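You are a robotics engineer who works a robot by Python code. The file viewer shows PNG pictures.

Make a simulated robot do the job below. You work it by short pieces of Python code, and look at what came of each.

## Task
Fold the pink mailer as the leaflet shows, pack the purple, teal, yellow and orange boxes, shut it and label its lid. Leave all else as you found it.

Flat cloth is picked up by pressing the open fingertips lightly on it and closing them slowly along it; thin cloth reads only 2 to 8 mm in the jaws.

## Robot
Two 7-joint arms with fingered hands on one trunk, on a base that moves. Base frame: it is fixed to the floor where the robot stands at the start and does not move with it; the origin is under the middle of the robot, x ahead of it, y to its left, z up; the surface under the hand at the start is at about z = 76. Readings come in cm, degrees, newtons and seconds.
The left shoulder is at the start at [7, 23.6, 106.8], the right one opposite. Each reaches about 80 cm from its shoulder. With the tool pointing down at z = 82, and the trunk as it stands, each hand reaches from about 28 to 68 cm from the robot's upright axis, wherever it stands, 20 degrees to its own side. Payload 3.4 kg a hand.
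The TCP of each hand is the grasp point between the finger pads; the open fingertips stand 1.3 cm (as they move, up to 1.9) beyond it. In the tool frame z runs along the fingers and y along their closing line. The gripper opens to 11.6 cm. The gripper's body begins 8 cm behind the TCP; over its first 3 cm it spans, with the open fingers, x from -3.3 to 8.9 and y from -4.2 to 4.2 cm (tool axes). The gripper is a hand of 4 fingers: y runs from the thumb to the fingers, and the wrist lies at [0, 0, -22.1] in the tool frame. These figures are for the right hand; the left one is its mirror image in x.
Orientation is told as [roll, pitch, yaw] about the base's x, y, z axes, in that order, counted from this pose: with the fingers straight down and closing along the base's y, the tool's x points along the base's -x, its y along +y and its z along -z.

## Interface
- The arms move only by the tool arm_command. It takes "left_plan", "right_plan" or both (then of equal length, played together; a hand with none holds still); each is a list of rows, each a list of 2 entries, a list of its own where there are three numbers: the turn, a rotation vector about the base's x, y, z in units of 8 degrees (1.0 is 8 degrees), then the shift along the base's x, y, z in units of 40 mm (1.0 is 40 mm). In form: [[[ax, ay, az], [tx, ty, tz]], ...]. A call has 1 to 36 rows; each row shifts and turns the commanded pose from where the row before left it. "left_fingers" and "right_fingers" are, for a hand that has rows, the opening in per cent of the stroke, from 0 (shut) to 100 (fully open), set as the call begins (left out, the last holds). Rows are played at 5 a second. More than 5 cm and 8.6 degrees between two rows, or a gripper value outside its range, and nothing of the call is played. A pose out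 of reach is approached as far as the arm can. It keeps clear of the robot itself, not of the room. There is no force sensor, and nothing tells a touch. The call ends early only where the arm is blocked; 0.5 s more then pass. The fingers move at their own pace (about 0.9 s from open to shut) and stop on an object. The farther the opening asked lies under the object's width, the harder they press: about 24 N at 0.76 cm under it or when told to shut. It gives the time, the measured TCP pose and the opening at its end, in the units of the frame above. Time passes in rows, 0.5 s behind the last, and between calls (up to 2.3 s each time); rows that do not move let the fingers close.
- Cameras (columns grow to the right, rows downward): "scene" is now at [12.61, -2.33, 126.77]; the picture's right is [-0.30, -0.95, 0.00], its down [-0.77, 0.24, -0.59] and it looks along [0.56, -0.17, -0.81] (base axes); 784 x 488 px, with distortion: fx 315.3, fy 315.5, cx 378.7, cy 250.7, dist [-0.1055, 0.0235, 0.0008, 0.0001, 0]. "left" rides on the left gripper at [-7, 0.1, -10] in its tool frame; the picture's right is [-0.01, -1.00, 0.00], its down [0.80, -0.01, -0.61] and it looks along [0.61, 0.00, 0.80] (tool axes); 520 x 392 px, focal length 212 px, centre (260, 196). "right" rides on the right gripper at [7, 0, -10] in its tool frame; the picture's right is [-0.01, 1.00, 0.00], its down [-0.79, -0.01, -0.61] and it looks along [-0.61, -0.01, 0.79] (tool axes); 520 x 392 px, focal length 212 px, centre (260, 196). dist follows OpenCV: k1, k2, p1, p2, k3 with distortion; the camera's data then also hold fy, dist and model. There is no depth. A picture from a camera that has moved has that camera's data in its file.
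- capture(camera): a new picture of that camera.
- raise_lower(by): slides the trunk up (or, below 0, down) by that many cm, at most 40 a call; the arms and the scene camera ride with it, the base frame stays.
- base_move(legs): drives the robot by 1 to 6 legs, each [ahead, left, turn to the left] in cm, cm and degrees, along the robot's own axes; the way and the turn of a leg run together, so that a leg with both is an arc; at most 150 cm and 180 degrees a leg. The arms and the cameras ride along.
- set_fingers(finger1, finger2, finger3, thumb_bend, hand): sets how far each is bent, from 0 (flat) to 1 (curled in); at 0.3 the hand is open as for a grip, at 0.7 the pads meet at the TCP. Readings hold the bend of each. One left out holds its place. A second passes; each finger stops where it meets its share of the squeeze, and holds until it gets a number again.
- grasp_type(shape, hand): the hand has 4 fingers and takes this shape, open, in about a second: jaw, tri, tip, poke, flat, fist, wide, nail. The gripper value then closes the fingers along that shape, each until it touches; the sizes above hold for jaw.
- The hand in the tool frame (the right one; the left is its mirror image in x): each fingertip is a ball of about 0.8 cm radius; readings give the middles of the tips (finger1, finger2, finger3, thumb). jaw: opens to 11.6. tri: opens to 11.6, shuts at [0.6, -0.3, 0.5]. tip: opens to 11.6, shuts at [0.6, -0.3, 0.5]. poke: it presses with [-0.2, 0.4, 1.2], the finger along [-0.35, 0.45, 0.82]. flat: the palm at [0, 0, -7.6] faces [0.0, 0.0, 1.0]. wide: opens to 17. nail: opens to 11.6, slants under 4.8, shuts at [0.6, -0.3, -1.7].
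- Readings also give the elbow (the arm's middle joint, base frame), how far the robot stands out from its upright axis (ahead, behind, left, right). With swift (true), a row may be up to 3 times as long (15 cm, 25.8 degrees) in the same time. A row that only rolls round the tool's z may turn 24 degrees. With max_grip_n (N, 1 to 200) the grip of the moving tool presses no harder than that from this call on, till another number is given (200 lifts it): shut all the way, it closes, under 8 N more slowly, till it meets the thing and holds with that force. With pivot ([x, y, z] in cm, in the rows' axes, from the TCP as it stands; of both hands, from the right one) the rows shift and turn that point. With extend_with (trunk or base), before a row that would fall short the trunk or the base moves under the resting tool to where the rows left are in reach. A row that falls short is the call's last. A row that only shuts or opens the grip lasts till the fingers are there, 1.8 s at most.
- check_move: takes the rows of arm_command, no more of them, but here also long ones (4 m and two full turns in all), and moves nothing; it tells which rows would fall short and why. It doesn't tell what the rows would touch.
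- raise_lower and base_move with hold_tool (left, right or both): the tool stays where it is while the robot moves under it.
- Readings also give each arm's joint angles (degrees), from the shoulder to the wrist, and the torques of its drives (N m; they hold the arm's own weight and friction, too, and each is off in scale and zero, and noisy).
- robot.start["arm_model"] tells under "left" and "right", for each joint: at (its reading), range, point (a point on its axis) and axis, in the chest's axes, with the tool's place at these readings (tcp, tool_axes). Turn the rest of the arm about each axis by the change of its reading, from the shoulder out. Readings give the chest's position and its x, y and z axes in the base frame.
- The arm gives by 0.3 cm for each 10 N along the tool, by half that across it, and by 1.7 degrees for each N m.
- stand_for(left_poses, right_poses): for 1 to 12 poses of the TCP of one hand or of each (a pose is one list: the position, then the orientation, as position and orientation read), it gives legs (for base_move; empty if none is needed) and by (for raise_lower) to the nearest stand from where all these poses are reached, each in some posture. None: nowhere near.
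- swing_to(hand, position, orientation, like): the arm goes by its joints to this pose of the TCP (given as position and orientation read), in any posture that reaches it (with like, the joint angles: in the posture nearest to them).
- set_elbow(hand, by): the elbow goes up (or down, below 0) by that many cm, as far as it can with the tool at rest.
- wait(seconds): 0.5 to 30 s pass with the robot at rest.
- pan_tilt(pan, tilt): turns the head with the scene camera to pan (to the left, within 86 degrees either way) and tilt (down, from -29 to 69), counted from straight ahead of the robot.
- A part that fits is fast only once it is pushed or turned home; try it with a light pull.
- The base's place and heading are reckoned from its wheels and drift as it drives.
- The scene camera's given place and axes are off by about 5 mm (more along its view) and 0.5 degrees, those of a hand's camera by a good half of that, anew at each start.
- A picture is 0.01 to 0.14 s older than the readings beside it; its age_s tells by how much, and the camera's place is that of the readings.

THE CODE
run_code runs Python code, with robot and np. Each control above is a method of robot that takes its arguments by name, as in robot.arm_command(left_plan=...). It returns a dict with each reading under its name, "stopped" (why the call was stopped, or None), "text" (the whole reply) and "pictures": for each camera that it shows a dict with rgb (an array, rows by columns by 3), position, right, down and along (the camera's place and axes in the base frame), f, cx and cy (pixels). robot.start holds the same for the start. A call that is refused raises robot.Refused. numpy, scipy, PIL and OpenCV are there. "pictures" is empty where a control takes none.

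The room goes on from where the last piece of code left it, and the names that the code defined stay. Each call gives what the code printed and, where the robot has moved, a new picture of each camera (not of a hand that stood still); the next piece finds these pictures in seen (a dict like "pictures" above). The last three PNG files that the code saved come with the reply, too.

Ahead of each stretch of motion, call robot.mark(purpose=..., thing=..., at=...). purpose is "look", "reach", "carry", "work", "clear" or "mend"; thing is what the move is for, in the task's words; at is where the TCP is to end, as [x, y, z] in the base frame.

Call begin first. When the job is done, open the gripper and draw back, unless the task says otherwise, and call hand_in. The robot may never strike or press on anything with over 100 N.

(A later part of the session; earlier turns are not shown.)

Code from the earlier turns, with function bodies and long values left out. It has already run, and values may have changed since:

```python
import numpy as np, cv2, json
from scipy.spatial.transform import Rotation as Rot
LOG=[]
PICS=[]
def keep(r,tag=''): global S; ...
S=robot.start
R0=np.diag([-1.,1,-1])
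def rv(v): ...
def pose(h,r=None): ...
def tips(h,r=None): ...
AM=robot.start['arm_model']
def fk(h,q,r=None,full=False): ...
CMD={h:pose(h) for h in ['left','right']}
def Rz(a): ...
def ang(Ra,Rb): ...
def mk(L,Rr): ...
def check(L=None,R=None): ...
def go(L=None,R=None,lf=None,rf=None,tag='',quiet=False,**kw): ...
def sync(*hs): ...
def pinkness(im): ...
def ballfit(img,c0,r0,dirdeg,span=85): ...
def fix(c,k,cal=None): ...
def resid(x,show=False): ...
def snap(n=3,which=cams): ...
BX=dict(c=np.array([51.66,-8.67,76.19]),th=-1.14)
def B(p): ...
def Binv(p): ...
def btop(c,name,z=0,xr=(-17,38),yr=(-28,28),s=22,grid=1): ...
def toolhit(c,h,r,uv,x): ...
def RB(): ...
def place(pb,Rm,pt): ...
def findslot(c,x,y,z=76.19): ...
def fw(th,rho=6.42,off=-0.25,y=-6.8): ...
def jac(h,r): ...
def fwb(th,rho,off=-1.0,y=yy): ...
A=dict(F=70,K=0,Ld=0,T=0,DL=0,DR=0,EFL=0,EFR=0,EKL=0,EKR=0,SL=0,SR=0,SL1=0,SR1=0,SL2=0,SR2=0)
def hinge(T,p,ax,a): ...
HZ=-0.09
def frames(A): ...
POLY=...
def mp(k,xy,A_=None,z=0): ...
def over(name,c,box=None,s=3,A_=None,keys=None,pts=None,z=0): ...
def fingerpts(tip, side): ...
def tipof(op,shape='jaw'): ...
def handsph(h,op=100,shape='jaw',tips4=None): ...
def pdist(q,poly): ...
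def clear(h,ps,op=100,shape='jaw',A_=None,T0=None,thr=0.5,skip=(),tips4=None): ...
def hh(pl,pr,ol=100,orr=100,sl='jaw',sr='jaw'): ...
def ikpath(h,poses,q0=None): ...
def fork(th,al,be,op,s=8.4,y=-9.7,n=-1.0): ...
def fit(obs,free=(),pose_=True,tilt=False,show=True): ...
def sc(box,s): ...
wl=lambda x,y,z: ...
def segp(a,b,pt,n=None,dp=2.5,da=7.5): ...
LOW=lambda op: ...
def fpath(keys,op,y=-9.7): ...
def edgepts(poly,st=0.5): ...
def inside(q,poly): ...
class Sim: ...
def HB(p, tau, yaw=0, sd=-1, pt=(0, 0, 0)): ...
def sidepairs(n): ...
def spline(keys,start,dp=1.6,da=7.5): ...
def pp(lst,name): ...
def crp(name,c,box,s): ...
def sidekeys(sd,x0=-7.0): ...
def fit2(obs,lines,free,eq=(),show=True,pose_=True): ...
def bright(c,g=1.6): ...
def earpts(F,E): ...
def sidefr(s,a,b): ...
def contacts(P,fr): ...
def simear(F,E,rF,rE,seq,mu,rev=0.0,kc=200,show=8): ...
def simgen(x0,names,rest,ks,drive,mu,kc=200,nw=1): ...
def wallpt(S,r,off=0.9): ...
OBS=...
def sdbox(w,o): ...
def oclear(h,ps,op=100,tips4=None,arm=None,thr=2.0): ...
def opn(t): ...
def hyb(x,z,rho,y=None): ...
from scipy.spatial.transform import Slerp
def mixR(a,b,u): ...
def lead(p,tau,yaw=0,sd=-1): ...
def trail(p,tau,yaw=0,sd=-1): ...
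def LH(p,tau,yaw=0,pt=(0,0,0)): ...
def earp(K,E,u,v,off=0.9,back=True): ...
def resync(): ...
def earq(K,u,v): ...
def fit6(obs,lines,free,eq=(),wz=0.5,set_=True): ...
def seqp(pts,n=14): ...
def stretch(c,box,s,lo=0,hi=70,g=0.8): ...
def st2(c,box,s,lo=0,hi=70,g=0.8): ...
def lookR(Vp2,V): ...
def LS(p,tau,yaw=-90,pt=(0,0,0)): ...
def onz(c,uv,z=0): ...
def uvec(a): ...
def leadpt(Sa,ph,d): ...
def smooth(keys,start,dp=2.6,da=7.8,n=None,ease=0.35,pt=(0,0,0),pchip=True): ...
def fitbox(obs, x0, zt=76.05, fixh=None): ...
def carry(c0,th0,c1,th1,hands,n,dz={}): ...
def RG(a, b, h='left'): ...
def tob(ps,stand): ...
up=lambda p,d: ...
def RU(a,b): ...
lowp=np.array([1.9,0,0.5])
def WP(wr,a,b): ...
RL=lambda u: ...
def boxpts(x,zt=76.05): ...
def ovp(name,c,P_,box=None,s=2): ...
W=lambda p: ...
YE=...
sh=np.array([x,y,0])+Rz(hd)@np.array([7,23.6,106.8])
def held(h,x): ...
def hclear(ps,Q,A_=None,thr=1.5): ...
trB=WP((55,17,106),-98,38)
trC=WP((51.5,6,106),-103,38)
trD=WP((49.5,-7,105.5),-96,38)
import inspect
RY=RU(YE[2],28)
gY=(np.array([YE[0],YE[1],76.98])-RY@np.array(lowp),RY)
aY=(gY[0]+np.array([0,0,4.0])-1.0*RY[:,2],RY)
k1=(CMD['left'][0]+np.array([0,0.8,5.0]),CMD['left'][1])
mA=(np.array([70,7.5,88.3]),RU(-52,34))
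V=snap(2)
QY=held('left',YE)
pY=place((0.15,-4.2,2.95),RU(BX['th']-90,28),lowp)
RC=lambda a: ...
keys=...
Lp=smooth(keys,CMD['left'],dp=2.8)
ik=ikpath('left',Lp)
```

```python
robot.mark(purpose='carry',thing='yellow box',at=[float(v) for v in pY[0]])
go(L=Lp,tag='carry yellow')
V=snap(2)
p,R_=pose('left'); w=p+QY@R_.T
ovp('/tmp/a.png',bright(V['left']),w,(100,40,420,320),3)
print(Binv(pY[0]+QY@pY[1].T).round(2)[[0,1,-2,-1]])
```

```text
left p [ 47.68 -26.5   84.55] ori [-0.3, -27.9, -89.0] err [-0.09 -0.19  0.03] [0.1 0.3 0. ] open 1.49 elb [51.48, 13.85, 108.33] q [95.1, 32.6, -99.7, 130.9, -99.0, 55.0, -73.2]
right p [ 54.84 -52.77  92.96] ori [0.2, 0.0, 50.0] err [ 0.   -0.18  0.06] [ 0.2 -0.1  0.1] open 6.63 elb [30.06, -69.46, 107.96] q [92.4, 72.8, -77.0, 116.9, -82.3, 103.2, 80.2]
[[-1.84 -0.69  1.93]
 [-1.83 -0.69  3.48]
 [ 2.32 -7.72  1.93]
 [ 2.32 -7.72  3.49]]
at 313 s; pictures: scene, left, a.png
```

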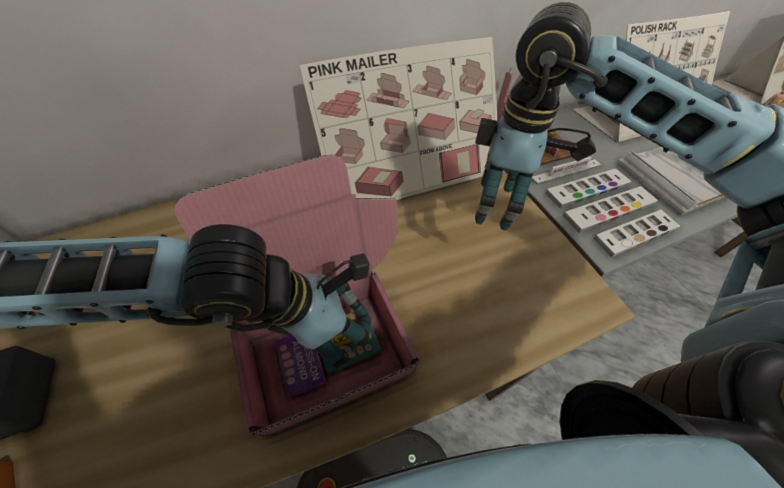

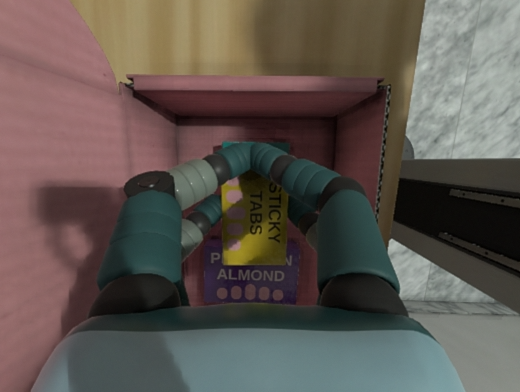

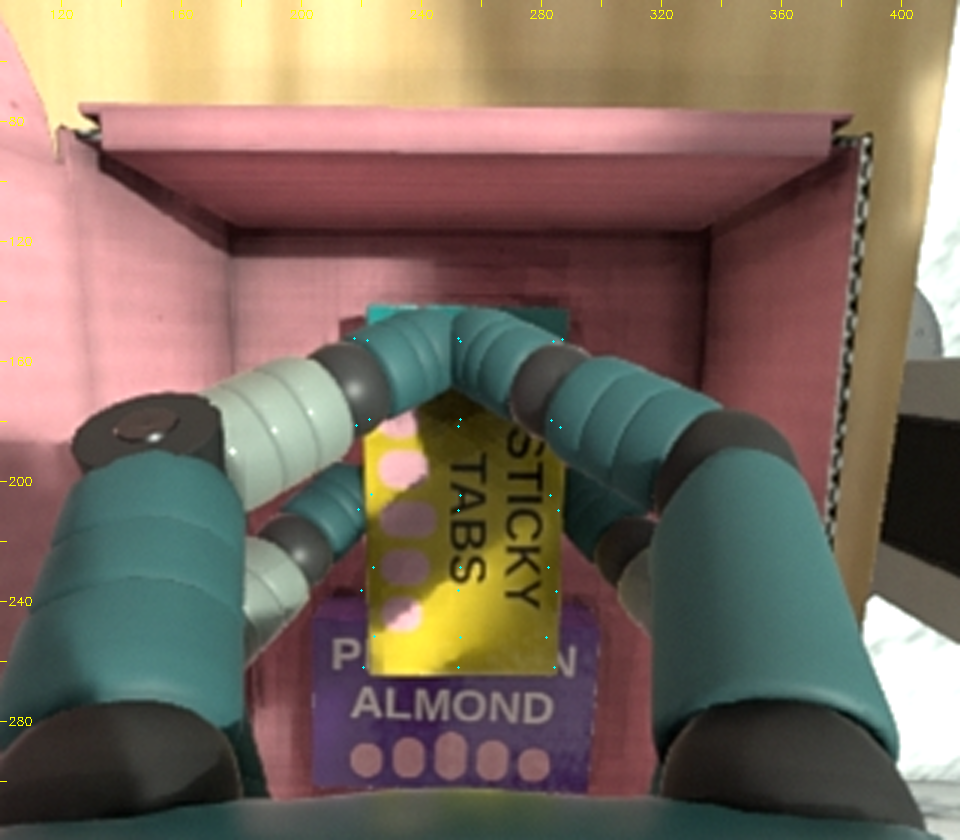

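```python
pY=place((0.05,-4.2,3.0),RU(BX['th']-90,28),lowp)
robot.mark(purpose='carry',thing='yellow box',at=[float(v) for v in pY[0]])
go(L=smooth([pY],CMD['left'],dp=1.4),tag='set yellow')
robot.mark(purpose='clear',thing='yellow box',at=[float(v) for v in pY[0]])
go(L=[pY]*2,lf=50,max_grip_n=200,tag='release yellow')
V=snap(2)
print(OBS)
```

```text
left p [ 47.59 -26.71  80.67] ori [-0.2, -27.9, -89.1] err [-0.08  0.    0.1 ] [ 0.1  0.2 -0. ] open 1.49 elb [51.65, 13.31, 106.23] q [90.6, 31.2, -104.0, 129.3, -106.9, 52.3, -71.8]
right p [ 54.82 -52.8   92.95] ori [0.1, 0.0, 49.8] err [-0.02 -0.21  0.05] [ 0.1 -0.2 -0.1] open 6.63 elb [30.06, -69.46, 107.96] q [92.4, 72.8, -77.0, 116.9, -82.3, 103.2, 80.2]
left p [ 47.57 -26.69  80.69] ori [-0.2, -27.9, -89.0] err [-0.1   0.02  0.12] [0.1 0.2 0.1] open 5.77 elb [51.65, 13.31, 106.23] q [90.6, 31.2, -104.0, 129.4, -106.9, 52.3, -71.6]
right p [ 54.84 -52.79  92.95] ori [0.0, 0.0, 49.9] err [ 0.   -0.2   0.05] [ 0.  -0.3  0. ] open 6.63 elb [30.06, -69.46, 107.96] q [92.4, 72.8, -77.0, 116.9, -82.3, 103.2, 80.2]
{'disp': ((58.6, 29.45, 79.7), (5.5, 5.9, 3.65), -1), 'label': ((55.6, 29.45, 83.5), (5.75, 3.85, 0.1), -1), 'orange': ((44.2, 26.3, 77.1), (5.1, 1.65, 1.1), 20.6), 'purple': ((50, -51.2, 77.1), (2.9, 4.4, 1.1), 12), 'wall': ((50, 49.5, 100), (100, 10, 100), -1.1)}
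at 318 s; pictures: scene, left
```

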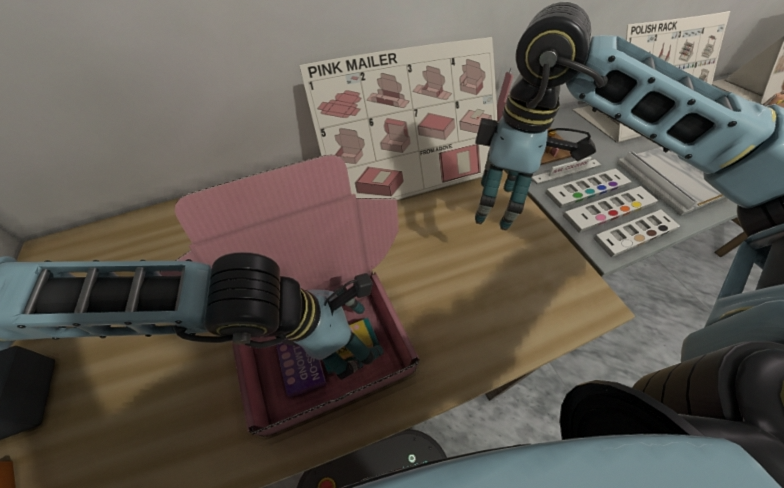

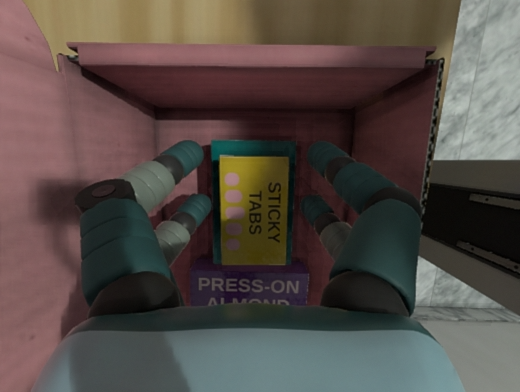

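```python
def AA(al=None,phi=None,psi=None,base=None):
    a=dict(base or A)
    if al is not None: a['Ld']=180-al-a['K']
    if phi is not None: a['DL']=a['DR']=phi
    if psi is not None: a['T']=psi
    return a
def FP(h,al,phi,lam=37,cam='up',s=11.05,w=3.5,back=0,tw=0):
    sd=1 if h=='left' else -1
    T=frames(AA(al,phi))['DL' if sd>0 else 'DR']; l=np.radians(lam)
    z=-np.array([np.cos(l),np.sin(l)*sd,0]); c=np.array([np.sin(l),-np.cos(l)*sd,0])*(1 if cam=='up' else -1)
    x=c*(-1 if h=='left' else 1); Rl=np.c_[x,np.cross(z,x),z]
    Rl=rv(np.array([np.sin(l),-np.cos(l)*sd,0])*tw*sd)@Rl
    pb=(T@np.array([14.5+s,sd*(10.8+w),-0.095,1]))[:3]
    return place(pb,RB()@T[:3,:3]@Rl,(0,0,0.5+back))
al0=180-A['K']-A['Ld']; print(al0,HZ,S['robot x, y, heading'],[k for k in S if 'stand' in k or 'out' in k])
print(S['text'][-1500:])
prof=[(al0,0),(al0-3,25),(al0-8,50),(al0-15,75),(al0-23,92),(75,98),(65,98),(55,98),(48,98),(42,98)]
def sim(h,keys,stand,dz=0,start=None,q0=None,show=True,dp=3):
    st=start or CMD[h]
    ks=[tob((k[0]-np.array([0,0,dz]),k[1]),stand) for k in keys]
    q=q0; out=[]
    for k in ks:
        n=max(2,int(max(np.linalg.norm(k[0]-st[0])/dp,ang(st[1],k[1])/8))+1)
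        sl=Slerp([0,1],Rot.from_matrix([st[1],k[1]]))
        ps=[(st[0]+(k[0]-st[0])*u,sl(u).as_matrix()) for u in np.arange(1,n+1)/n]
        r=ikpath(h,ps,q); q=r[-1][0]; st=k; out.append(r[-1])
    return out
from scipy.spatial.transform import Slerp
shl=fk('left',S['left_joint angles'],None,True)[2][1]; shr=fk('right',S['right_joint angles'],None,True)[2][1]; print(shl,shr)
for stand in [(2,-20.5,0)]:
  for h,cam,pre in (('left','up',[(np.array([47,-8,88.]),RU(0,10))]),('right','down',[]),('right','up',[(np.array([50,-45,93.]),Rz(150)@R0),(np.array([52,-42,95.]),Rz(230)@R0)])):
    keys=pre+[FP(h,a,f,cam=cam) for a,f in prof]
    r=sim(h,keys,stand); print(h,cam)
    for k,(q,el,wr,e) in zip(keys,r): print('  ',k[0].round(1),q.round(0),'w-sh %.1f'%np.linalg.norm(wr-(shl if h=='left' else shr)),'e %.3f'%e)
```

```text
106.24429199892843 -0.09 [16.99, -19.5, -4.9] ["left joints allow a turn about the tool's z of", 'stands out']
clock: 317.6
left_position: [47.57, -26.69, 80.69]
left_orientation: [-0.2, -27.9, -89.0]
left_opening: 5.77
left_shape: jaw
left_bend: [0.5, 0.5, 0.5, 0.5]
left_fingertips: [[-1.88, 3.73, 0.52], [1.91, 3.7, 0.48], [1.92, -3.84, 0.48], [-1.77, -3.74, 0.47]]
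left_joint angles: [90.6, 31.2, -104.0, 129.4, -106.9, 52.3, -71.6]
left_joint torques: [8.78, -0.57, 5.63, 0.44, -0.07, -0.38, 0.01]
left_elbow: [51.65, 13.31, 106.23]
right_position: [54.84, -52.79, 92.95]
right_orientation: [0.0, 0.0, 49.9]
right_opening: 6.63
right_shape: jaw
right_bend: [0.47, 0.47, 0.47, 0.48]
right_fingertips: [[1.92, 4.17, 0.57], [-1.85, 4.09, 0.47], [-1.93, -4.17, 0.43], [1.91, -4.07, 0.44]]
right_joint angles: [92.4, 72.8, -77.0, 116.9, -82.3, 103.2, 80.2]
right_joint torques: [6.77, 0.1, 6.15, 0.89, -0.01, 0.12, -0.04]
right_elbow: [30.06, -69.46, 107.96]
left joints allow a turn about the tool's z of: [110.0, -290.0]
trunk travel left (down, up): [-57.4, 36.6]
robot x, y, heading: [16.99, -19.5, -4.9]
stands out: [47.9, 26.3, 41.7, 55.8]
chest position: [17.16, -19.34, 106.73]
chest axes: [[0.9962, -0.0876, -0.0023], [0.0876, 0.9962, 0.0009], [0.0022, -0.0011, 1.0]]
head pan, tilt: [-17.3, 53.8]
[ 25.85920551   3.66744842 106.75601642] [ 21.72220158 -43.373096   106.74349311]
left up
   [47. -8. 88.] [103.  42. -99. 114. -91.  83. -18.] w-sh 36.3 e 0.000
   [58.3 -6.3 94. ] [  90.   31.  -81.   52.  -55.   95. -149.] w-sh 54.5 e 0.000
   [56.1 -6.7 94.5] [  94.   48.  -84.   86.  -65.   75. -113.] w-sh 46.1 e 0.000
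   [53.9 -7.7 94.7] [101.  55. -91. 110. -85.  65. -71.] w-sh 38.0 e 0.000
   [51.7 -9.2 94.5] [ 106.   50.  -96.  124. -109.   72.  -25.] w-sh 32.2 e 0.000
   [ 50.  -10.4  93.9] [ 106.   41.  -99.  130. -123.   86.    5.] w-sh 29.8 e 0.000
   [ 48.5 -10.8  93.1] [ 105.   36. -102.  135. -134.   94.   20.] w-sh 27.6 e 0.000
   [ 46.9 -10.8  91.8] [ 103.   32. -110.  140. -149.  101.   30.] w-sh 25.1 e 0.000
   [ 45.5 -10.8  90.2] [  99.   26. -120.  141. -165.  110.   38.] w-sh 24.6 e 0.000
   [ 44.7 -10.8  89. ] [  96.   21. -127.  140. -174.  117.   43.] w-sh 25.5 e 0.000
   [ 44.1 -10.8  87.9] [  93.   16. -132.  136. -181.  123.   47.] w-sh 27.0 e 0.000
right down
   [ 58.7 -35.5  94. ] [ 87.  28. -72.  45. -63. 101.  28.] w-sh 55.4 e 0.001
   [ 56.6 -35.2  94.5] [ 86.  47. -73.  83. -70.  81.  64.] w-sh 47.1 e 0.000
   [ 54.2 -34.2  94.7] [ 90.  55. -78. 108. -88.  71. 104.] w-sh 38.7 e 0.000
   [ 52.  -32.8  94.5] [  94.   53.  -83.  124. -112.   77.  147.] w-sh 32.2 e 0.000
   [ 50.3 -31.7  93.9] [  94.   46.  -87.  131. -128.   89.  176.] w-sh 29.2 e 0.000
   [ 48.8 -31.3  93.1] [  92.   42.  -92.  137. -141.   97.  190.] w-sh 26.8 e 0.000
   [ 47.2 -31.4  91.8] [  89.   41. -101.  143. -159.  101.  197.] w-sh 24.1 e 0.000
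   [ 45.8 -31.4  90.2] [  86.   38. -112.  144. -178.  108.  204.] w-sh 23.4 e 0.000
   [ 45.  -31.4  89. ] [  84.   35. -120.  142. -191.  112.  207.] w-sh 24.3 e 0.000
   [ 44.4 -31.4  87.9] [  81.   31. -126.  139. -201.  116.  210.] w-sh 25.8 e 0.000
right up
   [ 50. -45.  93.] [ 92.  53. -78.  98. -87. 103. -14.] w-sh 42.1 e 0.001
   [ 52. -42.  95.] [ 93.  45. -76.  91. -87. 106. -93.] w-sh 44.5 e 0.000
   [ 58.7 -35.5  94. ] [  85.   27.  -66.   45.  -68.  103. -151.] w-sh 55.4 e 0.001
   [ 56.6 -35.2  94.5] [  81.   46.  -66.   83.  -74.   84. -115.] w-sh 47.1 e 0.000
   [ 54.2 -34.2  94.7] [ 84.  54. -70. 108. -91.  74. -76.] w-sh 38.7 e 0.000
   [ 52.  -32.8  94.5] [  87.   52.  -75.  124. -114.   80.  -34.] w-sh 32.3 e 0.000
   [ 50.3 -31.7  93.9] [  87.   45.  -80.  131. -131.   93.   -7.] w-sh 29.2 e 0.000
   [ 48.8 -31.3  93.1] [  85.   42.  -85.  137. -144.  100.    6.] w-sh 26.8 e 0.000
   [ 47.2 -31.4  91.8] [  82.   42.  -95.  143. -162.  103.   13.] w-sh 24.1 e 0.000
   [ 45.8 -31.4  90.2] [  79.   40. -106.  144. -182.  108.   18.] w-sh 23.4 e 0.000
   [ 45.  -31.4  89. ] [  77.   37. -115.  142. -196.  111.   22.] w-sh 24.3 e 0.000
   [ 44.4 -31.4  87.9] [  75.   35. -121.  139. -206.  114.   24.] w-sh 25.8 e 0.000
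at 318 s; pictures: none, as the robot has not moved
```

```python
print(AM['left']['range'],AM['right']['range'])
def profile(tw0,tw1,aend=44):
    P=[(al0,0),(al0-3,25),(al0-8,50),(al0-15,75),(al0-23,92),(75,98),(65,98),(55,98),(aend,98)]
    us=[0,.15,.3,.45,.6,.72,.84,.94,1]
    return [(a,f,tw0+(tw1-tw0)*u) for (a,f),u in zip(P,us)]
print(Binv(FP('left',44,98,tw=25)[0]+FP('left',44,98,tw=25)[1]@np.array([0,0,-22.1])),Binv(FP('right',44,98,tw=25)[0]+FP('right',44,98,tw=25)[1]@np.array([0,0,-22.1])))
for x0,dz,lam,tw0,tw1 in [(2,0,37,0,25),(0,0,37,-10,20),(-2,0,37,-15,15),(-2,-8,37,-15,15),(0,-8,37,-10,20),(2,0,25,0,15),(0,0,25,-10,15),(0,0,30,-10,20),(0,-6,30,-10,20)]:
    print('x0',x0,'dz',dz,'lam',lam,'tw',tw0,tw1)
    for h,cam,pre in (('left','up',[(np.array([47,-8,88.]),RU(0,10))]),('right','up',[(np.array([50,-45,93.]),Rz(150)@R0),(np.array([52,-42,95.]),Rz(230)@R0)])):
        keys=[FP(h,a,f,lam=lam,cam=cam,tw=t) for a,f,t in profile(tw0,tw1)]
        r=sim(h,pre+keys,(x0,-21,0),dz)[len(pre):]
        D=[np.linalg.norm(k[2]-(shl if h=='left' else shr)) for k in r]
        print('   ',h,r[0][0].round(0),r[-1][0].round(0),'D %.1f..%.1f'%(min(D),max(D)))
```

```text
[[-66.0, 170.0], [-23.0, 147.0], [-147.0, 147.0], [2.0, 144.0], [-164.0, 164.0], [-115.0, 115.0], [-172.0, 172.0]] [[-66.0, 170.0], [-23.0, 147.0], [-147.0, 147.0], [2.0, 144.0], [-164.0, 164.0], [-115.0, 115.0], [-172.0, 172.0]]
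[-21.94092085  -0.85592231  15.48039172] [-21.94092085   0.85592231  15.48039172]
x0 2 dz 0 lam 37 tw 0 25
    left [  90.   31.  -81.   51.  -55.   95. -149.] [  96.    2. -123.  121. -141.  131.   59.] D 32.0..54.5
    right [  85.   27.  -66.   46.  -68.  102. -150.] [  82.   12. -115.  123. -167.  136.   40.] D 31.3..55.4
x0 0 dz 0 lam 37 tw -10 20
    left [  88.   22.  -73.   35.  -60.  109. -153.] [  88.   11. -119.  122. -162.  130.   45.] D 31.3..53.6
    right [  95.    2.  -60.   -4.  -83.  118. -173.] [  71.   20. -107.  124. -189.  130.   22.] D 30.6..56.8
x0 -2 dz 0 lam 37 tw -15 15
    left [ 107.  -19.  -70.  -52.  -84.  124. -197.] [ 147. -125.  -23. -101. -146.   25.    4.] D 31.0..53.7
    right [ 106.   -7.  -54.  -32. -103.  119. -190.] [ 153. -133.  -24. -102. -124.   26.  -10.] D 30.3..57.5
x0 -2 dz -8 lam 37 tw -15 15
    left [  67.   44.  -32.   99.  -68.  123. -106.] [  73.   24.  -93.  130. -190.  127.    6.] D 29.6..57.9
    right [ 126.  -16.  -55.  -62. -111.  120. -202.] [  69.   27.  -90.  132. -194.  124.    3.] D 28.8..56.0
x0 0 dz -8 lam 37 tw -10 20
    left [ 100.   10.  -65.   10.  -70.  121. -158.] [ 127. -117.  -50. -106. -148.   32.   -9.] D 30.1..55.9
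    right [ 111.   -4.  -53.  -24.  -98.  123. -180.] [  77.   21.  -96.  131. -184.  134.   11.] D 29.3..57.4
x0 2 dz 0 lam 25 tw 0 15
    left [  95.   25.  -85.   46.  -62.  101. -148.] [ 105.   10. -123.  133. -140.  116.   55.] D 28.5..55.3
    right [  90.   21.  -71.   41.  -75.  107. -151.] [  89.   21. -113.  135. -161.  123.   36.] D 27.7..56.1
x0 0 dz 0 lam 25 tw -10 15
    left [  91.   19.  -75.   37.  -67.  112. -150.] [ 112. -109.  -48. -107. -154.   17.   -6.] D 29.6..52.9
    right [  70.   46.  -49.   98.  -76.  117. -118.] [ 126. -114.  -39. -109. -128.   17.  -28.] D 28.9..58.0
x0 0 dz 0 lam 30 tw -10 20
    left [  97.   -5.  -79.  -13.  -71.  120. -176.] [ 113. -108.  -44. -102. -176.   26.   18.] D 31.2..57.4
    right [ 108.  -19.  -68.  -48.  -94.  118. -197.] [ 131. -116.  -34. -104. -149.   24.   -4.] D 30.5..52.2
x0 0 dz -6 lam 30 tw -10 20
    left [ 108.  -15.  -74.  -36.  -81.  125. -185.] [  94.   17. -106.  129. -153.  130.   34.] D 30.1..52.5
    right [ 112.  -14.  -64.  -38.  -94.  121. -189.] [  81.   22.  -98.  131. -170.  131.   19.] D 29.3..53.4
at 318 s; pictures: none, as the robot has not moved
```

```python
def FP(h,al,phi,lam=37,cam='up',s=11.05,w=3.5,back=0,tw=0,off=0):
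    sd=1 if h=='left' else -1
    T=frames(AA(al,phi))['DL' if sd>0 else 'DR']; l=np.radians(lam)
    z=-np.array([np.cos(l),np.sin(l)*sd,0]); c=np.array([np.sin(l),-np.cos(l)*sd,0])*(1 if cam=='up' else -1)
    x=c*(-1 if h=='left' else 1); Rl=np.c_[x,np.cross(z,x),z]
    Rl=rv(np.array([np.sin(l),-np.cos(l)*sd,0])*(-tw)*sd)@Rl
    pb=(T@np.array([14.5+s,sd*(10.8+w),-0.095-off,1]))[:3]
    return place(pb,RB()@T[:3,:3]@Rl,(0,0,0.5+back))
print(Binv(FP('left',44,98,tw=25)[0]+FP('left',44,98,tw=25)[1]@np.array([0,0,-22.1])))
for x0,dz,lam,tw0,tw1 in [(2,0,37,0,25),(0,0,37,-10,20),(-2,0,37,-15,15),(-2,-8,37,-15,15),(0,-8,37,-10,20),(2,0,25,0,15),(0,0,25,-10,15),(0,0,30,-10,20),(0,0,35,-15,20),(0,0,35,-15,25)]:
    print('x0',x0,'dz',dz,'lam',lam,'tw',tw0,tw1)
    for h,cam,pre in (('left','up',[(np.array([47,-8,88.]),RU(0,10))]),('right','up',[(np.array([50,-45,93.]),Rz(150)@R0),(np.array([52,-42,95.]),Rz(230)@R0)])):
        keys=[FP(h,a,f,lam=lam,cam=cam,tw=t) for a,f,t in profile(tw0,tw1)]
        r=sim(h,pre+keys,(x0,-21,0),dz)[len(pre):]
        D=[np.linalg.norm(k[2]-(shl if h=='left' else shr)) for k in r]
        print('   ',h,r[0][0].round(0),r[-1][0].round(0),'D %.1f..%.1f'%(min(D),max(D)))
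```

```text
[-23.7876928   18.0605204   13.56800337]
x0 2 dz 0 lam 37 tw 0 25
    left [  90.   31.  -81.   51.  -55.   95. -149.] [  74.   59. -122.  145. -225.   75.   25.] D 20.8..54.5
    right [  85.   27.  -66.   46.  -68.  102. -150.] [  49.   67.  -97.  144. -228.   62.   19.] D 20.9..55.4
x0 0 dz 0 lam 37 tw -10 20
    left [  91.   36.  -82.   61.  -60.   85. -145.] [  82.   51. -126.  142. -216.   84.   28.] D 22.5..52.7
    right [  84.   32.  -66.   56.  -72.   93. -146.] [  58.   61. -102.  142. -221.   70.   18.] D 22.5..53.6
x0 -2 dz 0 lam 37 tw -15 15
    left [  91.   36.  -82.   60.  -62.   81. -144.] [  87.   43. -128.  138. -207.   91.   31.] D 24.5..52.8
    right [  84.   31.  -66.   56.  -74.   89. -146.] [  64.   55. -106.  138. -215.   78.   18.] D 24.4..53.7
x0 -2 dz -8 lam 37 tw -15 15
    left [  99.   32.  -79.   53.  -62.   90. -142.] [ 101.   47. -123.  147. -191.   90.   27.] D 22.0..54.2
    right [  92.   27.  -62.   48.  -75.   97. -144.] [  75.   57.  -99.  148. -198.   80.   11.] D 21.8..55.0
x0 0 dz -8 lam 37 tw -10 20
    left [  98.   32.  -78.   54.  -59.   94. -142.] [  96.   55. -121.  152. -199.   83.   23.] D 19.9..54.1
    right [  92.   27.  -61.   49.  -73.  102. -143.] [  68.   64.  -96.  152. -202.   72.   10.] D 19.9..55.0
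x0 2 dz 0 lam 25 tw 0 15
    left [  95.   25.  -85.   46.  -62.  101. -148.] [  90.   48. -125.  149. -193.   89.   29.] D 20.9..55.3
    right [  90.   21.  -71.   41.  -75.  107. -151.] [  67.   59. -104.  149. -199.   80.   14.] D 20.8..56.1
x0 0 dz 0 lam 25 tw -10 15
    left [  95.   30.  -85.   57.  -66.   91. -144.] [  92.   48. -124.  146. -191.   85.   29.] D 22.6..53.6
    right [  89.   26.  -70.   52.  -78.   98. -146.] [  68.   58. -102.  146. -196.   77.   14.] D 22.5..54.3
x0 0 dz 0 lam 30 tw -10 20
    left [  94.   33.  -84.   58.  -64.   89. -144.] [  85.   54. -124.  145. -205.   79.   27.] D 22.1..53.2
    right [  87.   29.  -68.   54.  -75.   96. -146.] [  61.   63. -100.  145. -209.   68.   15.] D 22.2..54.0
x0 0 dz 0 lam 35 tw -15 20
    left [  92.   40.  -83.   69.  -63.   80. -141.] [  84.   51. -127.  143. -213.   83.   29.] D 22.4..50.9
    right [  83.   36.  -66.   65.  -75.   88. -141.] [  59.   61. -103.  143. -218.   70.   18.] D 22.3..51.8
x0 0 dz 0 lam 35 tw -15 25
    left [  92.   40.  -83.   69.  -63.   80. -141.] [  79.   59. -123.  143. -219.   72.   27.] D 22.2..50.9
    right [  83.   36.  -66.   65.  -75.   88. -141.] [  54.   66.  -97.  142. -221.   60.   19.] D 22.3..51.8
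at 318 s; pictures: none, as the robot has not moved
```

```python
RNG=np.array(AM['left']['range'])
def ikm(h,poses,q0=None,zel=None,wl=1.0):
    # IK that keeps away from the joint limits by its null space
    q=np.array(q0 if q0 is not None else S[h+'_joint angles'],float); out=[]
    for p,Rm in poses:
        moved=0
        for it in range(40):
            p1,R1,pts,axs=fk(h,q,None,True); e=np.r_[(p-p1)/20,Rot.from_matrix(Rm@R1.T).as_rotvec()]
            J=np.array([np.r_[np.cross(a,p1-o)/20,a] for o,a in zip(pts,axs)]).T
            nv=np.linalg.svd(J)[2][-1]
            g=np.maximum(0,(RNG[:,0]+15)-q)-np.maximum(0,q-(RNG[:,1]-15)); g[3]=0
            dn=np.clip(nv@g*0.5,-2,2) if moved<16 and it<25 else 0; moved+=abs(dn)
            if np.linalg.norm(e)<1e-3 and abs(dn)<0.05: break
            q=q+np.degrees(J.T@np.linalg.solve(J@J.T+1e-3*np.eye(6),e*min(1,0.2/max(np.linalg.norm(e),1e-9))))+nv*dn
            q[3]=max(q[3],8)
        out.append((q.copy(),pts[3],pts[5],np.linalg.norm(e)))
    return out
def sim(h,keys,stand,dz=0,start=None,q0=None,dp=3):
    st=start or CMD[h]
    ks=[tob((k[0]-np.array([0,0,dz]),k[1]),stand) for k in keys]
    q=q0; out=[]
    for k in ks:
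        n=max(2,int(max(np.linalg.norm(k[0]-st[0])/dp,ang(st[1],k[1])/8))+1)
        sl=Slerp([0,1],Rot.from_matrix([st[1],k[1]]))
        ps=[(st[0]+(k[0]-st[0])*u,sl(u).as_matrix()) for u in np.arange(1,n+1)/n]
        r=ikm(h,ps,q); q=r[-1][0]; st=k; out.append(r[-1])
    return out
def fromb(p,stand,dz=0):
    x,y,hd=S['robot x, y, heading']; return np.array([stand[0],stand[1],dz])+Rz(stand[2]-hd)@(p-np.array([x,y,0]))
for x0,dz,lam,tw0,tw1 in [(-2,0,37,-15,10),(-4,0,37,-20,10),(-4,-5,37,-20,10),(-3,0,30,-15,10),(-3,0,20,-15,5)]:
    print('x0',x0,'dz',dz,'lam',lam,'tw',tw0,tw1)
    for h,cam,pre in (('left','up',[(np.array([47,-8,88.]),RU(0,10))]),('right','up',[(np.array([50,-45,93.]),Rz(150)@R0),(np.array([52,-42,95.]),Rz(230)@R0)])):
        keys=[FP(h,a,f,lam=lam,cam=cam,tw=t) for a,f,t in profile(tw0,tw1)]
        r=sim(h,pre+keys,(x0,-21,0),dz)[len(pre):]
        D=[np.linalg.norm(k[2]-(shl if h=='left' else shr)) for k in r]
        print('   ',h,r[0][0].round(0),r[-1][0].round(0),'D %.1f..%.1f'%(min(D),max(D)),'elbow',fromb(r[-1][1],(x0,-21,0),dz).round(0))
```

```text
x0 -2 dz 0 lam 37 tw -15 10
    left [  91.   36.  -82.   60.  -62.   81. -144.] [ 123.   -5. -154.  137. -164.  101.   82.] D 25.2..52.8 elbow [ 29.  -1. 119.]
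    right [  88.   33.  -75.   56.  -67.   85. -147.] [ 119.    6. -153.  138. -175.  101.   72.] D 25.0..53.7 elbow [ 30. -46. 118.]
x0 -4 dz 0 lam 37 tw -20 10
    left [  92.   35.  -82.   60.  -65.   77. -144.] [ 123.   -3. -155.  134. -166.   97.   80.] D 26.8..52.8 elbow [ 27.   0. 119.]
    right [  88.   32.  -75.   56.  -70.   81. -146.] [ 119.    7. -154.  134. -176.   97.   72.] D 26.6..53.7 elbow [ 28. -47. 118.]
x0 -4 dz -5 lam 37 tw -20 10
    left [  96.   33.  -80.   57.  -65.   82. -142.] [ 129.   10. -148.  140. -168.   94.   68.] D 25.4..53.6 elbow [ 26.   6. 117.]
    right [  99.   31.  -85.   52.  -61.   83. -147.] [ 131.   10. -151.  140. -171.   91.   70.] D 25.2..54.4 elbow [ 25. -48. 118.]
x0 -3 dz 0 lam 30 tw -15 10
    left [  94.   29.  -84.   53.  -66.   86. -146.] [ 122.   10. -149.  138. -169.   92.   69.] D 25.8..54.3 elbow [ 28.   6. 119.]
    right [  92.   26.  -77.   48.  -71.   89. -149.] [ 118.   21. -147.  139. -178.   90.   59.] D 25.6..55.1 elbow [ 28. -53. 117.]
x0 -3 dz 0 lam 20 tw -15 5
    left [  97.   24.  -87.   49.  -71.   90. -147.] [ 119.   25. -136.  139. -160.   85.   51.] D 25.8..55.0 elbow [ 27.  12. 117.]
    right [  95.   21.  -81.   44.  -77.   94. -150.] [ 111.   35. -131.  139. -166.   84.   41.] D 25.6..55.7 elbow [ 27. -58. 114.]
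at 318 s; pictures: none, as the robot has not moved
```

```python
def sweep(h,ps,q0,steps=45):
    q0=ikpath(h,[ps],q0)[0][0]; res=[]
    for sg in (1,-1):
        q=q0.copy(); nv0=None
        for i in range(steps):
            p1,R1,pts,axs=fk(h,q,None,True)
            m=np.minimum(q-RNG[:,0],RNG[:,1]-q); res.append((sg*i,m.min(),int(m.argmin())+1,q.copy(),pts[3]))
            J=np.array([np.r_[np.cross(a,p1-o)/20,a] for o,a in zip(pts,axs)]).T; nv=np.linalg.svd(J)[2][-1]
            nv=nv*(np.sign(nv[1])*sg if nv0 is None else np.sign(nv@nv0)); nv0=nv
            q=ikpath(h,[ps],q+4*nv)[0][0]
    return sorted(res,key=lambda r:r[0])
def endm(h,x0,dz,lam,tw,al,y0=-21):
    stand=(x0,y0,0)
    k=FP(h,al,98,lam=lam,tw=tw); k=tob((k[0]-np.array([0,0,dz]),k[1]),stand)
    r=sweep(h,k,[100,35,-115,135,-160,95,30],steps=22)
    ok=[x for x in r if min(np.delete(np.minimum(x[3]-RNG[:,0],RNG[:,1]-x[3]),3))>4]
    b=max(r,key=lambda x:min(np.delete(np.minimum(x[3]-RNG[:,0],RNG[:,1]-x[3]),3)))
    return b[3].round(0),('elbow z-sh %.0f..%.0f'%(min(x[4][2] for x in ok)-106.8,max(x[4][2] for x in ok)-106.8) if ok else 'none')
for x0,dz,lam,tw,al in [(-3,0,12,0,41),(-3,-10,12,0,41),(-4,-10,20,0,41),(-4,-15,20,0,41),(-4,-10,30,0,41),(-5,-15,30,0,41),(-5,-20,37,0,41),(-5,-15,37,0,41),(-2,-10,30,-8,41),(-2,-15,37,-8,41)]:
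    print(x0,dz,lam,tw,al,*endm('left',x0,dz,lam,tw,al))
    k=FP('left',al0,0,lam=lam,tw=-25); k=tob((k[0]-np.array([0,0,dz]),k[1]),(x0,-21,0)); r=ikpath('left',[k],[92,35,-82,60,-65,77,-144])[0]; print('      start',r[0].round(0),np.linalg.norm(r[2]-shl).round(1))
```

```text
-3 0 12 0 41 [ 119.   24. -132.  137. -149.   84.   47.] elbow z-sh 1..17
      start [ 101.   29.  -92.   65.  -80.   83. -138.] 51.7
-3 -10 12 0 41 [ 127.   35. -117.  139. -133.   84.   31.] elbow z-sh -7..24
      start [ 110.   22.  -89.   52.  -76.   94. -142.] 54.3
-4 -10 20 0 41 [ 130.   29. -124.  140. -142.   86.   40.] elbow z-sh -0..24
      start [ 108.   24.  -86.   51.  -73.   91. -142.] 54.5
-4 -15 20 0 41 [ 133.   34. -116.  139. -134.   85.   31.] elbow z-sh -4..25
      start [ 113.   18.  -86.   38.  -72.   97. -146.] 56.4
-4 -10 30 0 41 [ 132.   18. -132.  140. -148.   93.   54.] elbow z-sh 9..22
      start [ 104.   30.  -83.   56.  -69.   86. -139.] 53.6
-5 -15 30 0 41 [ 137.   25. -127.  139. -143.   89.   44.] elbow z-sh 6..24
      start [ 110.   21.  -82.   40.  -68.   93. -144.] 56.3
-5 -20 37 0 41 [ 144.   24. -126.  139. -142.   90.   44.] elbow z-sh 9..25
      start [ 114.   17.  -80.   27.  -65.   96. -146.] 57.5
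-5 -15 37 0 41 [ 137.   19. -131.  139. -149.   95.   51.] elbow z-sh 12..24
      start [ 107.   27.  -80.   45.  -65.   88. -140.] 55.4
-2 -10 30 -8 41 [ 136.    8. -129.  138. -132.   97.   60.] elbow z-sh 11..22
      start [ 105.   35.  -83.   65.  -69.   85. -134.] 51.7
-2 -15 37 -8 41 [ 145.    6. -129.  138. -129.   97.   61.] elbow z-sh 15..23
      start [ 107.   35.  -79.   61.  -65.   86. -133.] 52.7
at 318 s; pictures: none, as the robot has not moved
```

```python
def mind(h,ps,op,A_,keys):
    P_,Rr,N=handsph(h,op); q=Binv(ps[0]+P_@ps[1].T); F_=frames(A_); best=(99,'')
    for k in keys:
        d=pdist((np.c_[q,np.ones(len(q))]@np.linalg.inv(F_[k]).T)[:,:3],POLY[k])-Rr
        if d.min()<best[0]: best=(float(d.min()),k+'/'+N[d.argmin()])
    return best
for lam,s_,w_,tw,phi in [(14,11.05,3.6,0,97),(14,10,3.6,0,97),(20,11.05,3.6,0,97),(20,10.3,3.6,0,97),(20,10.3,3.6,0,94),(25,10.3,3.6,0,96),(20,10.3,3.6,15,96),(30,10.3,3.6,0,96)]:
    ps=FP('left',41,phi,lam=lam,s=s_,w=w_,tw=tw)
    mx=max([p for p in range(0,70,2) if all(mind('left',ps,0,AA(41,phi,p2),['T'])[0]>0 for p2 in range(0,p+1,2))] or [-1])
    print(lam,s_,w_,tw,phi,'max psi',mx,'lid',mind('left',ps,0,AA(41,phi,0),['Ld']),'walls',mind('left',ps,0,AA(41,phi,0),['F','SL','SL1']), mind('left',ps,25,AA(41,phi,0),['F','SL','SL1']))
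```

```text
14 11.05 3.6 0 97 max psi 20 lid (0.7564597686700789, 'Ld/thtip') walls (1.716961246598378, 'SL1/f2tip') (1.7098771812676217, 'SL1/f2tip')
14 10 3.6 0 97 max psi 22 lid (0.7564597686700842, 'Ld/thtip') walls (1.033488733028, 'SL1/f2tip') (1.046146417740664, 'SL1/f2tip')
20 11.05 3.6 0 97 max psi 28 lid (0.8141722583767439, 'Ld/thtip') walls (1.6354515438199846, 'SL1/f2tip') (1.632583272463722, 'SL1/f2tip')
20 10.3 3.6 0 97 max psi 30 lid (0.8141722583767492, 'Ld/thtip') walls (1.1469566005920133, 'SL1/f2tip') (1.1584130122364367, 'SL1/f2tip')
20 10.3 3.6 0 94 max psi 32 lid (0.8647073884069083, 'Ld/thtip') walls (1.14078560013855, 'SL1/f2tip') (1.3262452090111057, 'SL1/f2tip')
25 10.3 3.6 0 96 max psi 38 lid (0.894627112541637, 'Ld/thtip') walls (1.0857769241619302, 'SL1/f2tip') (1.1625762572353275, 'SL1/f2tip')
20 10.3 3.6 15 96 max psi 34 lid (0.9048219061420777, 'Ld/thtip') walls (1.0687941304906725, 'SL1/f2tip') (0.9997778582060031, 'SL1/f2tip')
30 10.3 3.6 0 96 max psi 46 lid (0.9707443656113319, 'Ld/thtip') walls (1.0462352433909559, 'SL1/f2tip') (1.1289518550475564, 'SL1/f2tip')
at 318 s; pictures: none, as the robot has not moved
```

```python
seen_=[]
for e in LOG:
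    r=e[1] if isinstance(e,tuple) and isinstance(e[1],dict) else (e[0] if isinstance(e,tuple) else e)
    try: v=tuple(np.round(r['robot x, y, heading'],0))
    except Exception as ex: print(type(e),ex); break
    if not seen_ or seen_[-1]!=v: seen_.append(v)
print(seen_)
print(len(PICS))
c=V['left']
```

```text
[(np.float64(-0.0), np.float64(-9.0), np.float64(-0.0)), (np.float64(-15.0), np.float64(-9.0), np.float64(0.0)), (np.float64(-5.0), np.float64(-9.0), np.float64(0.0)), (np.float64(-5.0), np.float64(-19.0), np.float64(0.0)), (np.float64(17.0), np.float64(-20.0), np.float64(-5.0))]
85
at 318 s; pictures: none, as the robot has not moved
```

```python
k1=(CMD['left'][0]+np.array([0,0.6,4.0]),CMD['left'][1]); k2=(np.array([46.5,-20.5,88.5]),RU(-80,24))
Lp=smooth([k1,k2],CMD['left'],dp=2.2)
print([clear('left',p,50,thr=1.0) for p in Lp])
robot.mark(purpose='clear',thing='yellow box',at=[float(v) for v in k2[0]])
go(L=Lp,tag='lift out')
robot.mark(purpose='reach',thing='orange box',at=[44.2,26.3,77.5])
r=keep(robot.base_move(legs=[[-19.9,-2.5,5.7]],hold_tool='left'),'base back'); print(r['stopped'],r['robot x, y, heading'],r['left_position'],r['right_position'])
r=keep(robot.raise_lower(by=-10,hold_tool='left'),'trunk'); print(r['stopped'],r['chest position'],r['left_position'],r['right_position'],r['left_joint angles'],r['right_joint angles'])
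resync()
V=snap(3)
```

```text
['', '', '', '', '']
left p [ 46.5  -20.55  88.46] ori [0.0, -24.3, -80.2] err [ 0.   -0.05 -0.04] [-0.3 -0.1 -0.2] open 5.79 elb [48.66, 18.87, 110.99] q [102.6, 43.8, -95.6, 142.3, -92.3, 62.6, -64.6]
right p [ 54.84 -52.77  92.96] ori [0.2, 0.0, 49.8] err [ 0.   -0.18  0.06] [ 0.2 -0.1 -0.1] open 6.63 elb [29.93, -69.72, 107.66] q [92.5, 72.7, -77.0, 116.8, -82.2, 103.3, 80.2]
None [-2.81, -21.21, 0.6] [46.68, -20.63, 88.46] [38.09, -50.74, 92.98]
None [-2.6, -21.06, 96.91] [46.77, -20.69, 88.5] [38.07, -50.7, 83.12] [103.5, 28.1, -86.2, 89.6, -71.0, 77.1, -107.7] [91.5, 72.9, -76.1, 117.1, -82.5, 103.3, 80.3]
left cmd-meas [-0.15 -0.01  0.04]
right cmd-meas [ 0.02  0.13 -0.22]
at 326 s; pictures: scene, right, left
```

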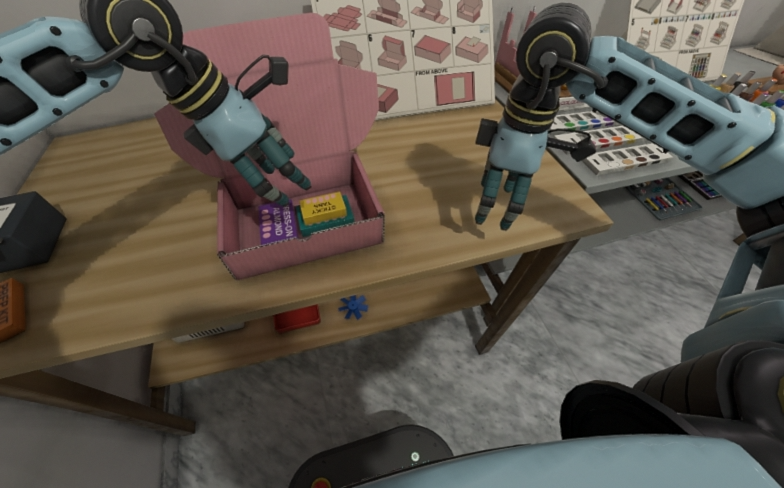

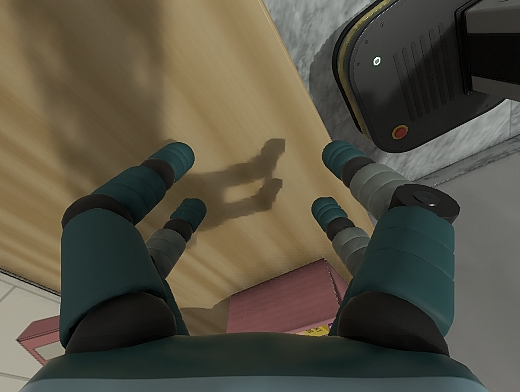

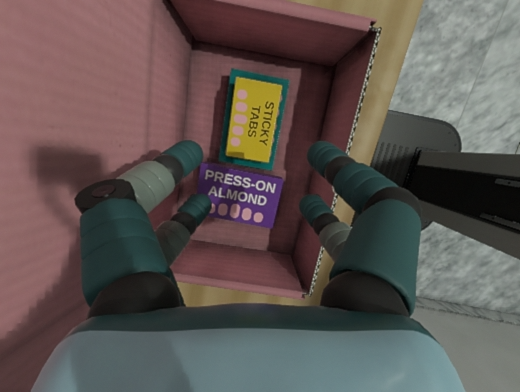

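```python
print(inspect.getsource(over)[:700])
over('/tmp/a.png',bright(V['left'],1.5),box=(140,0,420,320),s=4)
over('/tmp/b.png',bright(V['scene'],1.5),box=(140,0,420,300),s=4)
ovp('/tmp/c.png',bright(V['scene'],1.5),boxpts([44.2,26.3,20.6,10.2,3.2,2.1]),(0,170,130,370),5)
```

```text
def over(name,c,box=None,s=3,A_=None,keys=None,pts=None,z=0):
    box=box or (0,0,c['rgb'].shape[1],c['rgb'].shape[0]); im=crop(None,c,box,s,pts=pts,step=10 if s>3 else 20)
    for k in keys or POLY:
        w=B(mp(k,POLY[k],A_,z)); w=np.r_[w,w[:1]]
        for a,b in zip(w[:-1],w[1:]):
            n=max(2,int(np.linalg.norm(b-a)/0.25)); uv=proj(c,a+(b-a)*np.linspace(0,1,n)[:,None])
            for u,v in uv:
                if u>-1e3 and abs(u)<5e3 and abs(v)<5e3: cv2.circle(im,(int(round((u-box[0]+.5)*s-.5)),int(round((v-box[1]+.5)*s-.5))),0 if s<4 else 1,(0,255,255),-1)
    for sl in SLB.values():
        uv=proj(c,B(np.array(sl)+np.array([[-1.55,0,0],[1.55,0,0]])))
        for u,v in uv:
at 326 s; pictures: a.png, b.png, c.png
```

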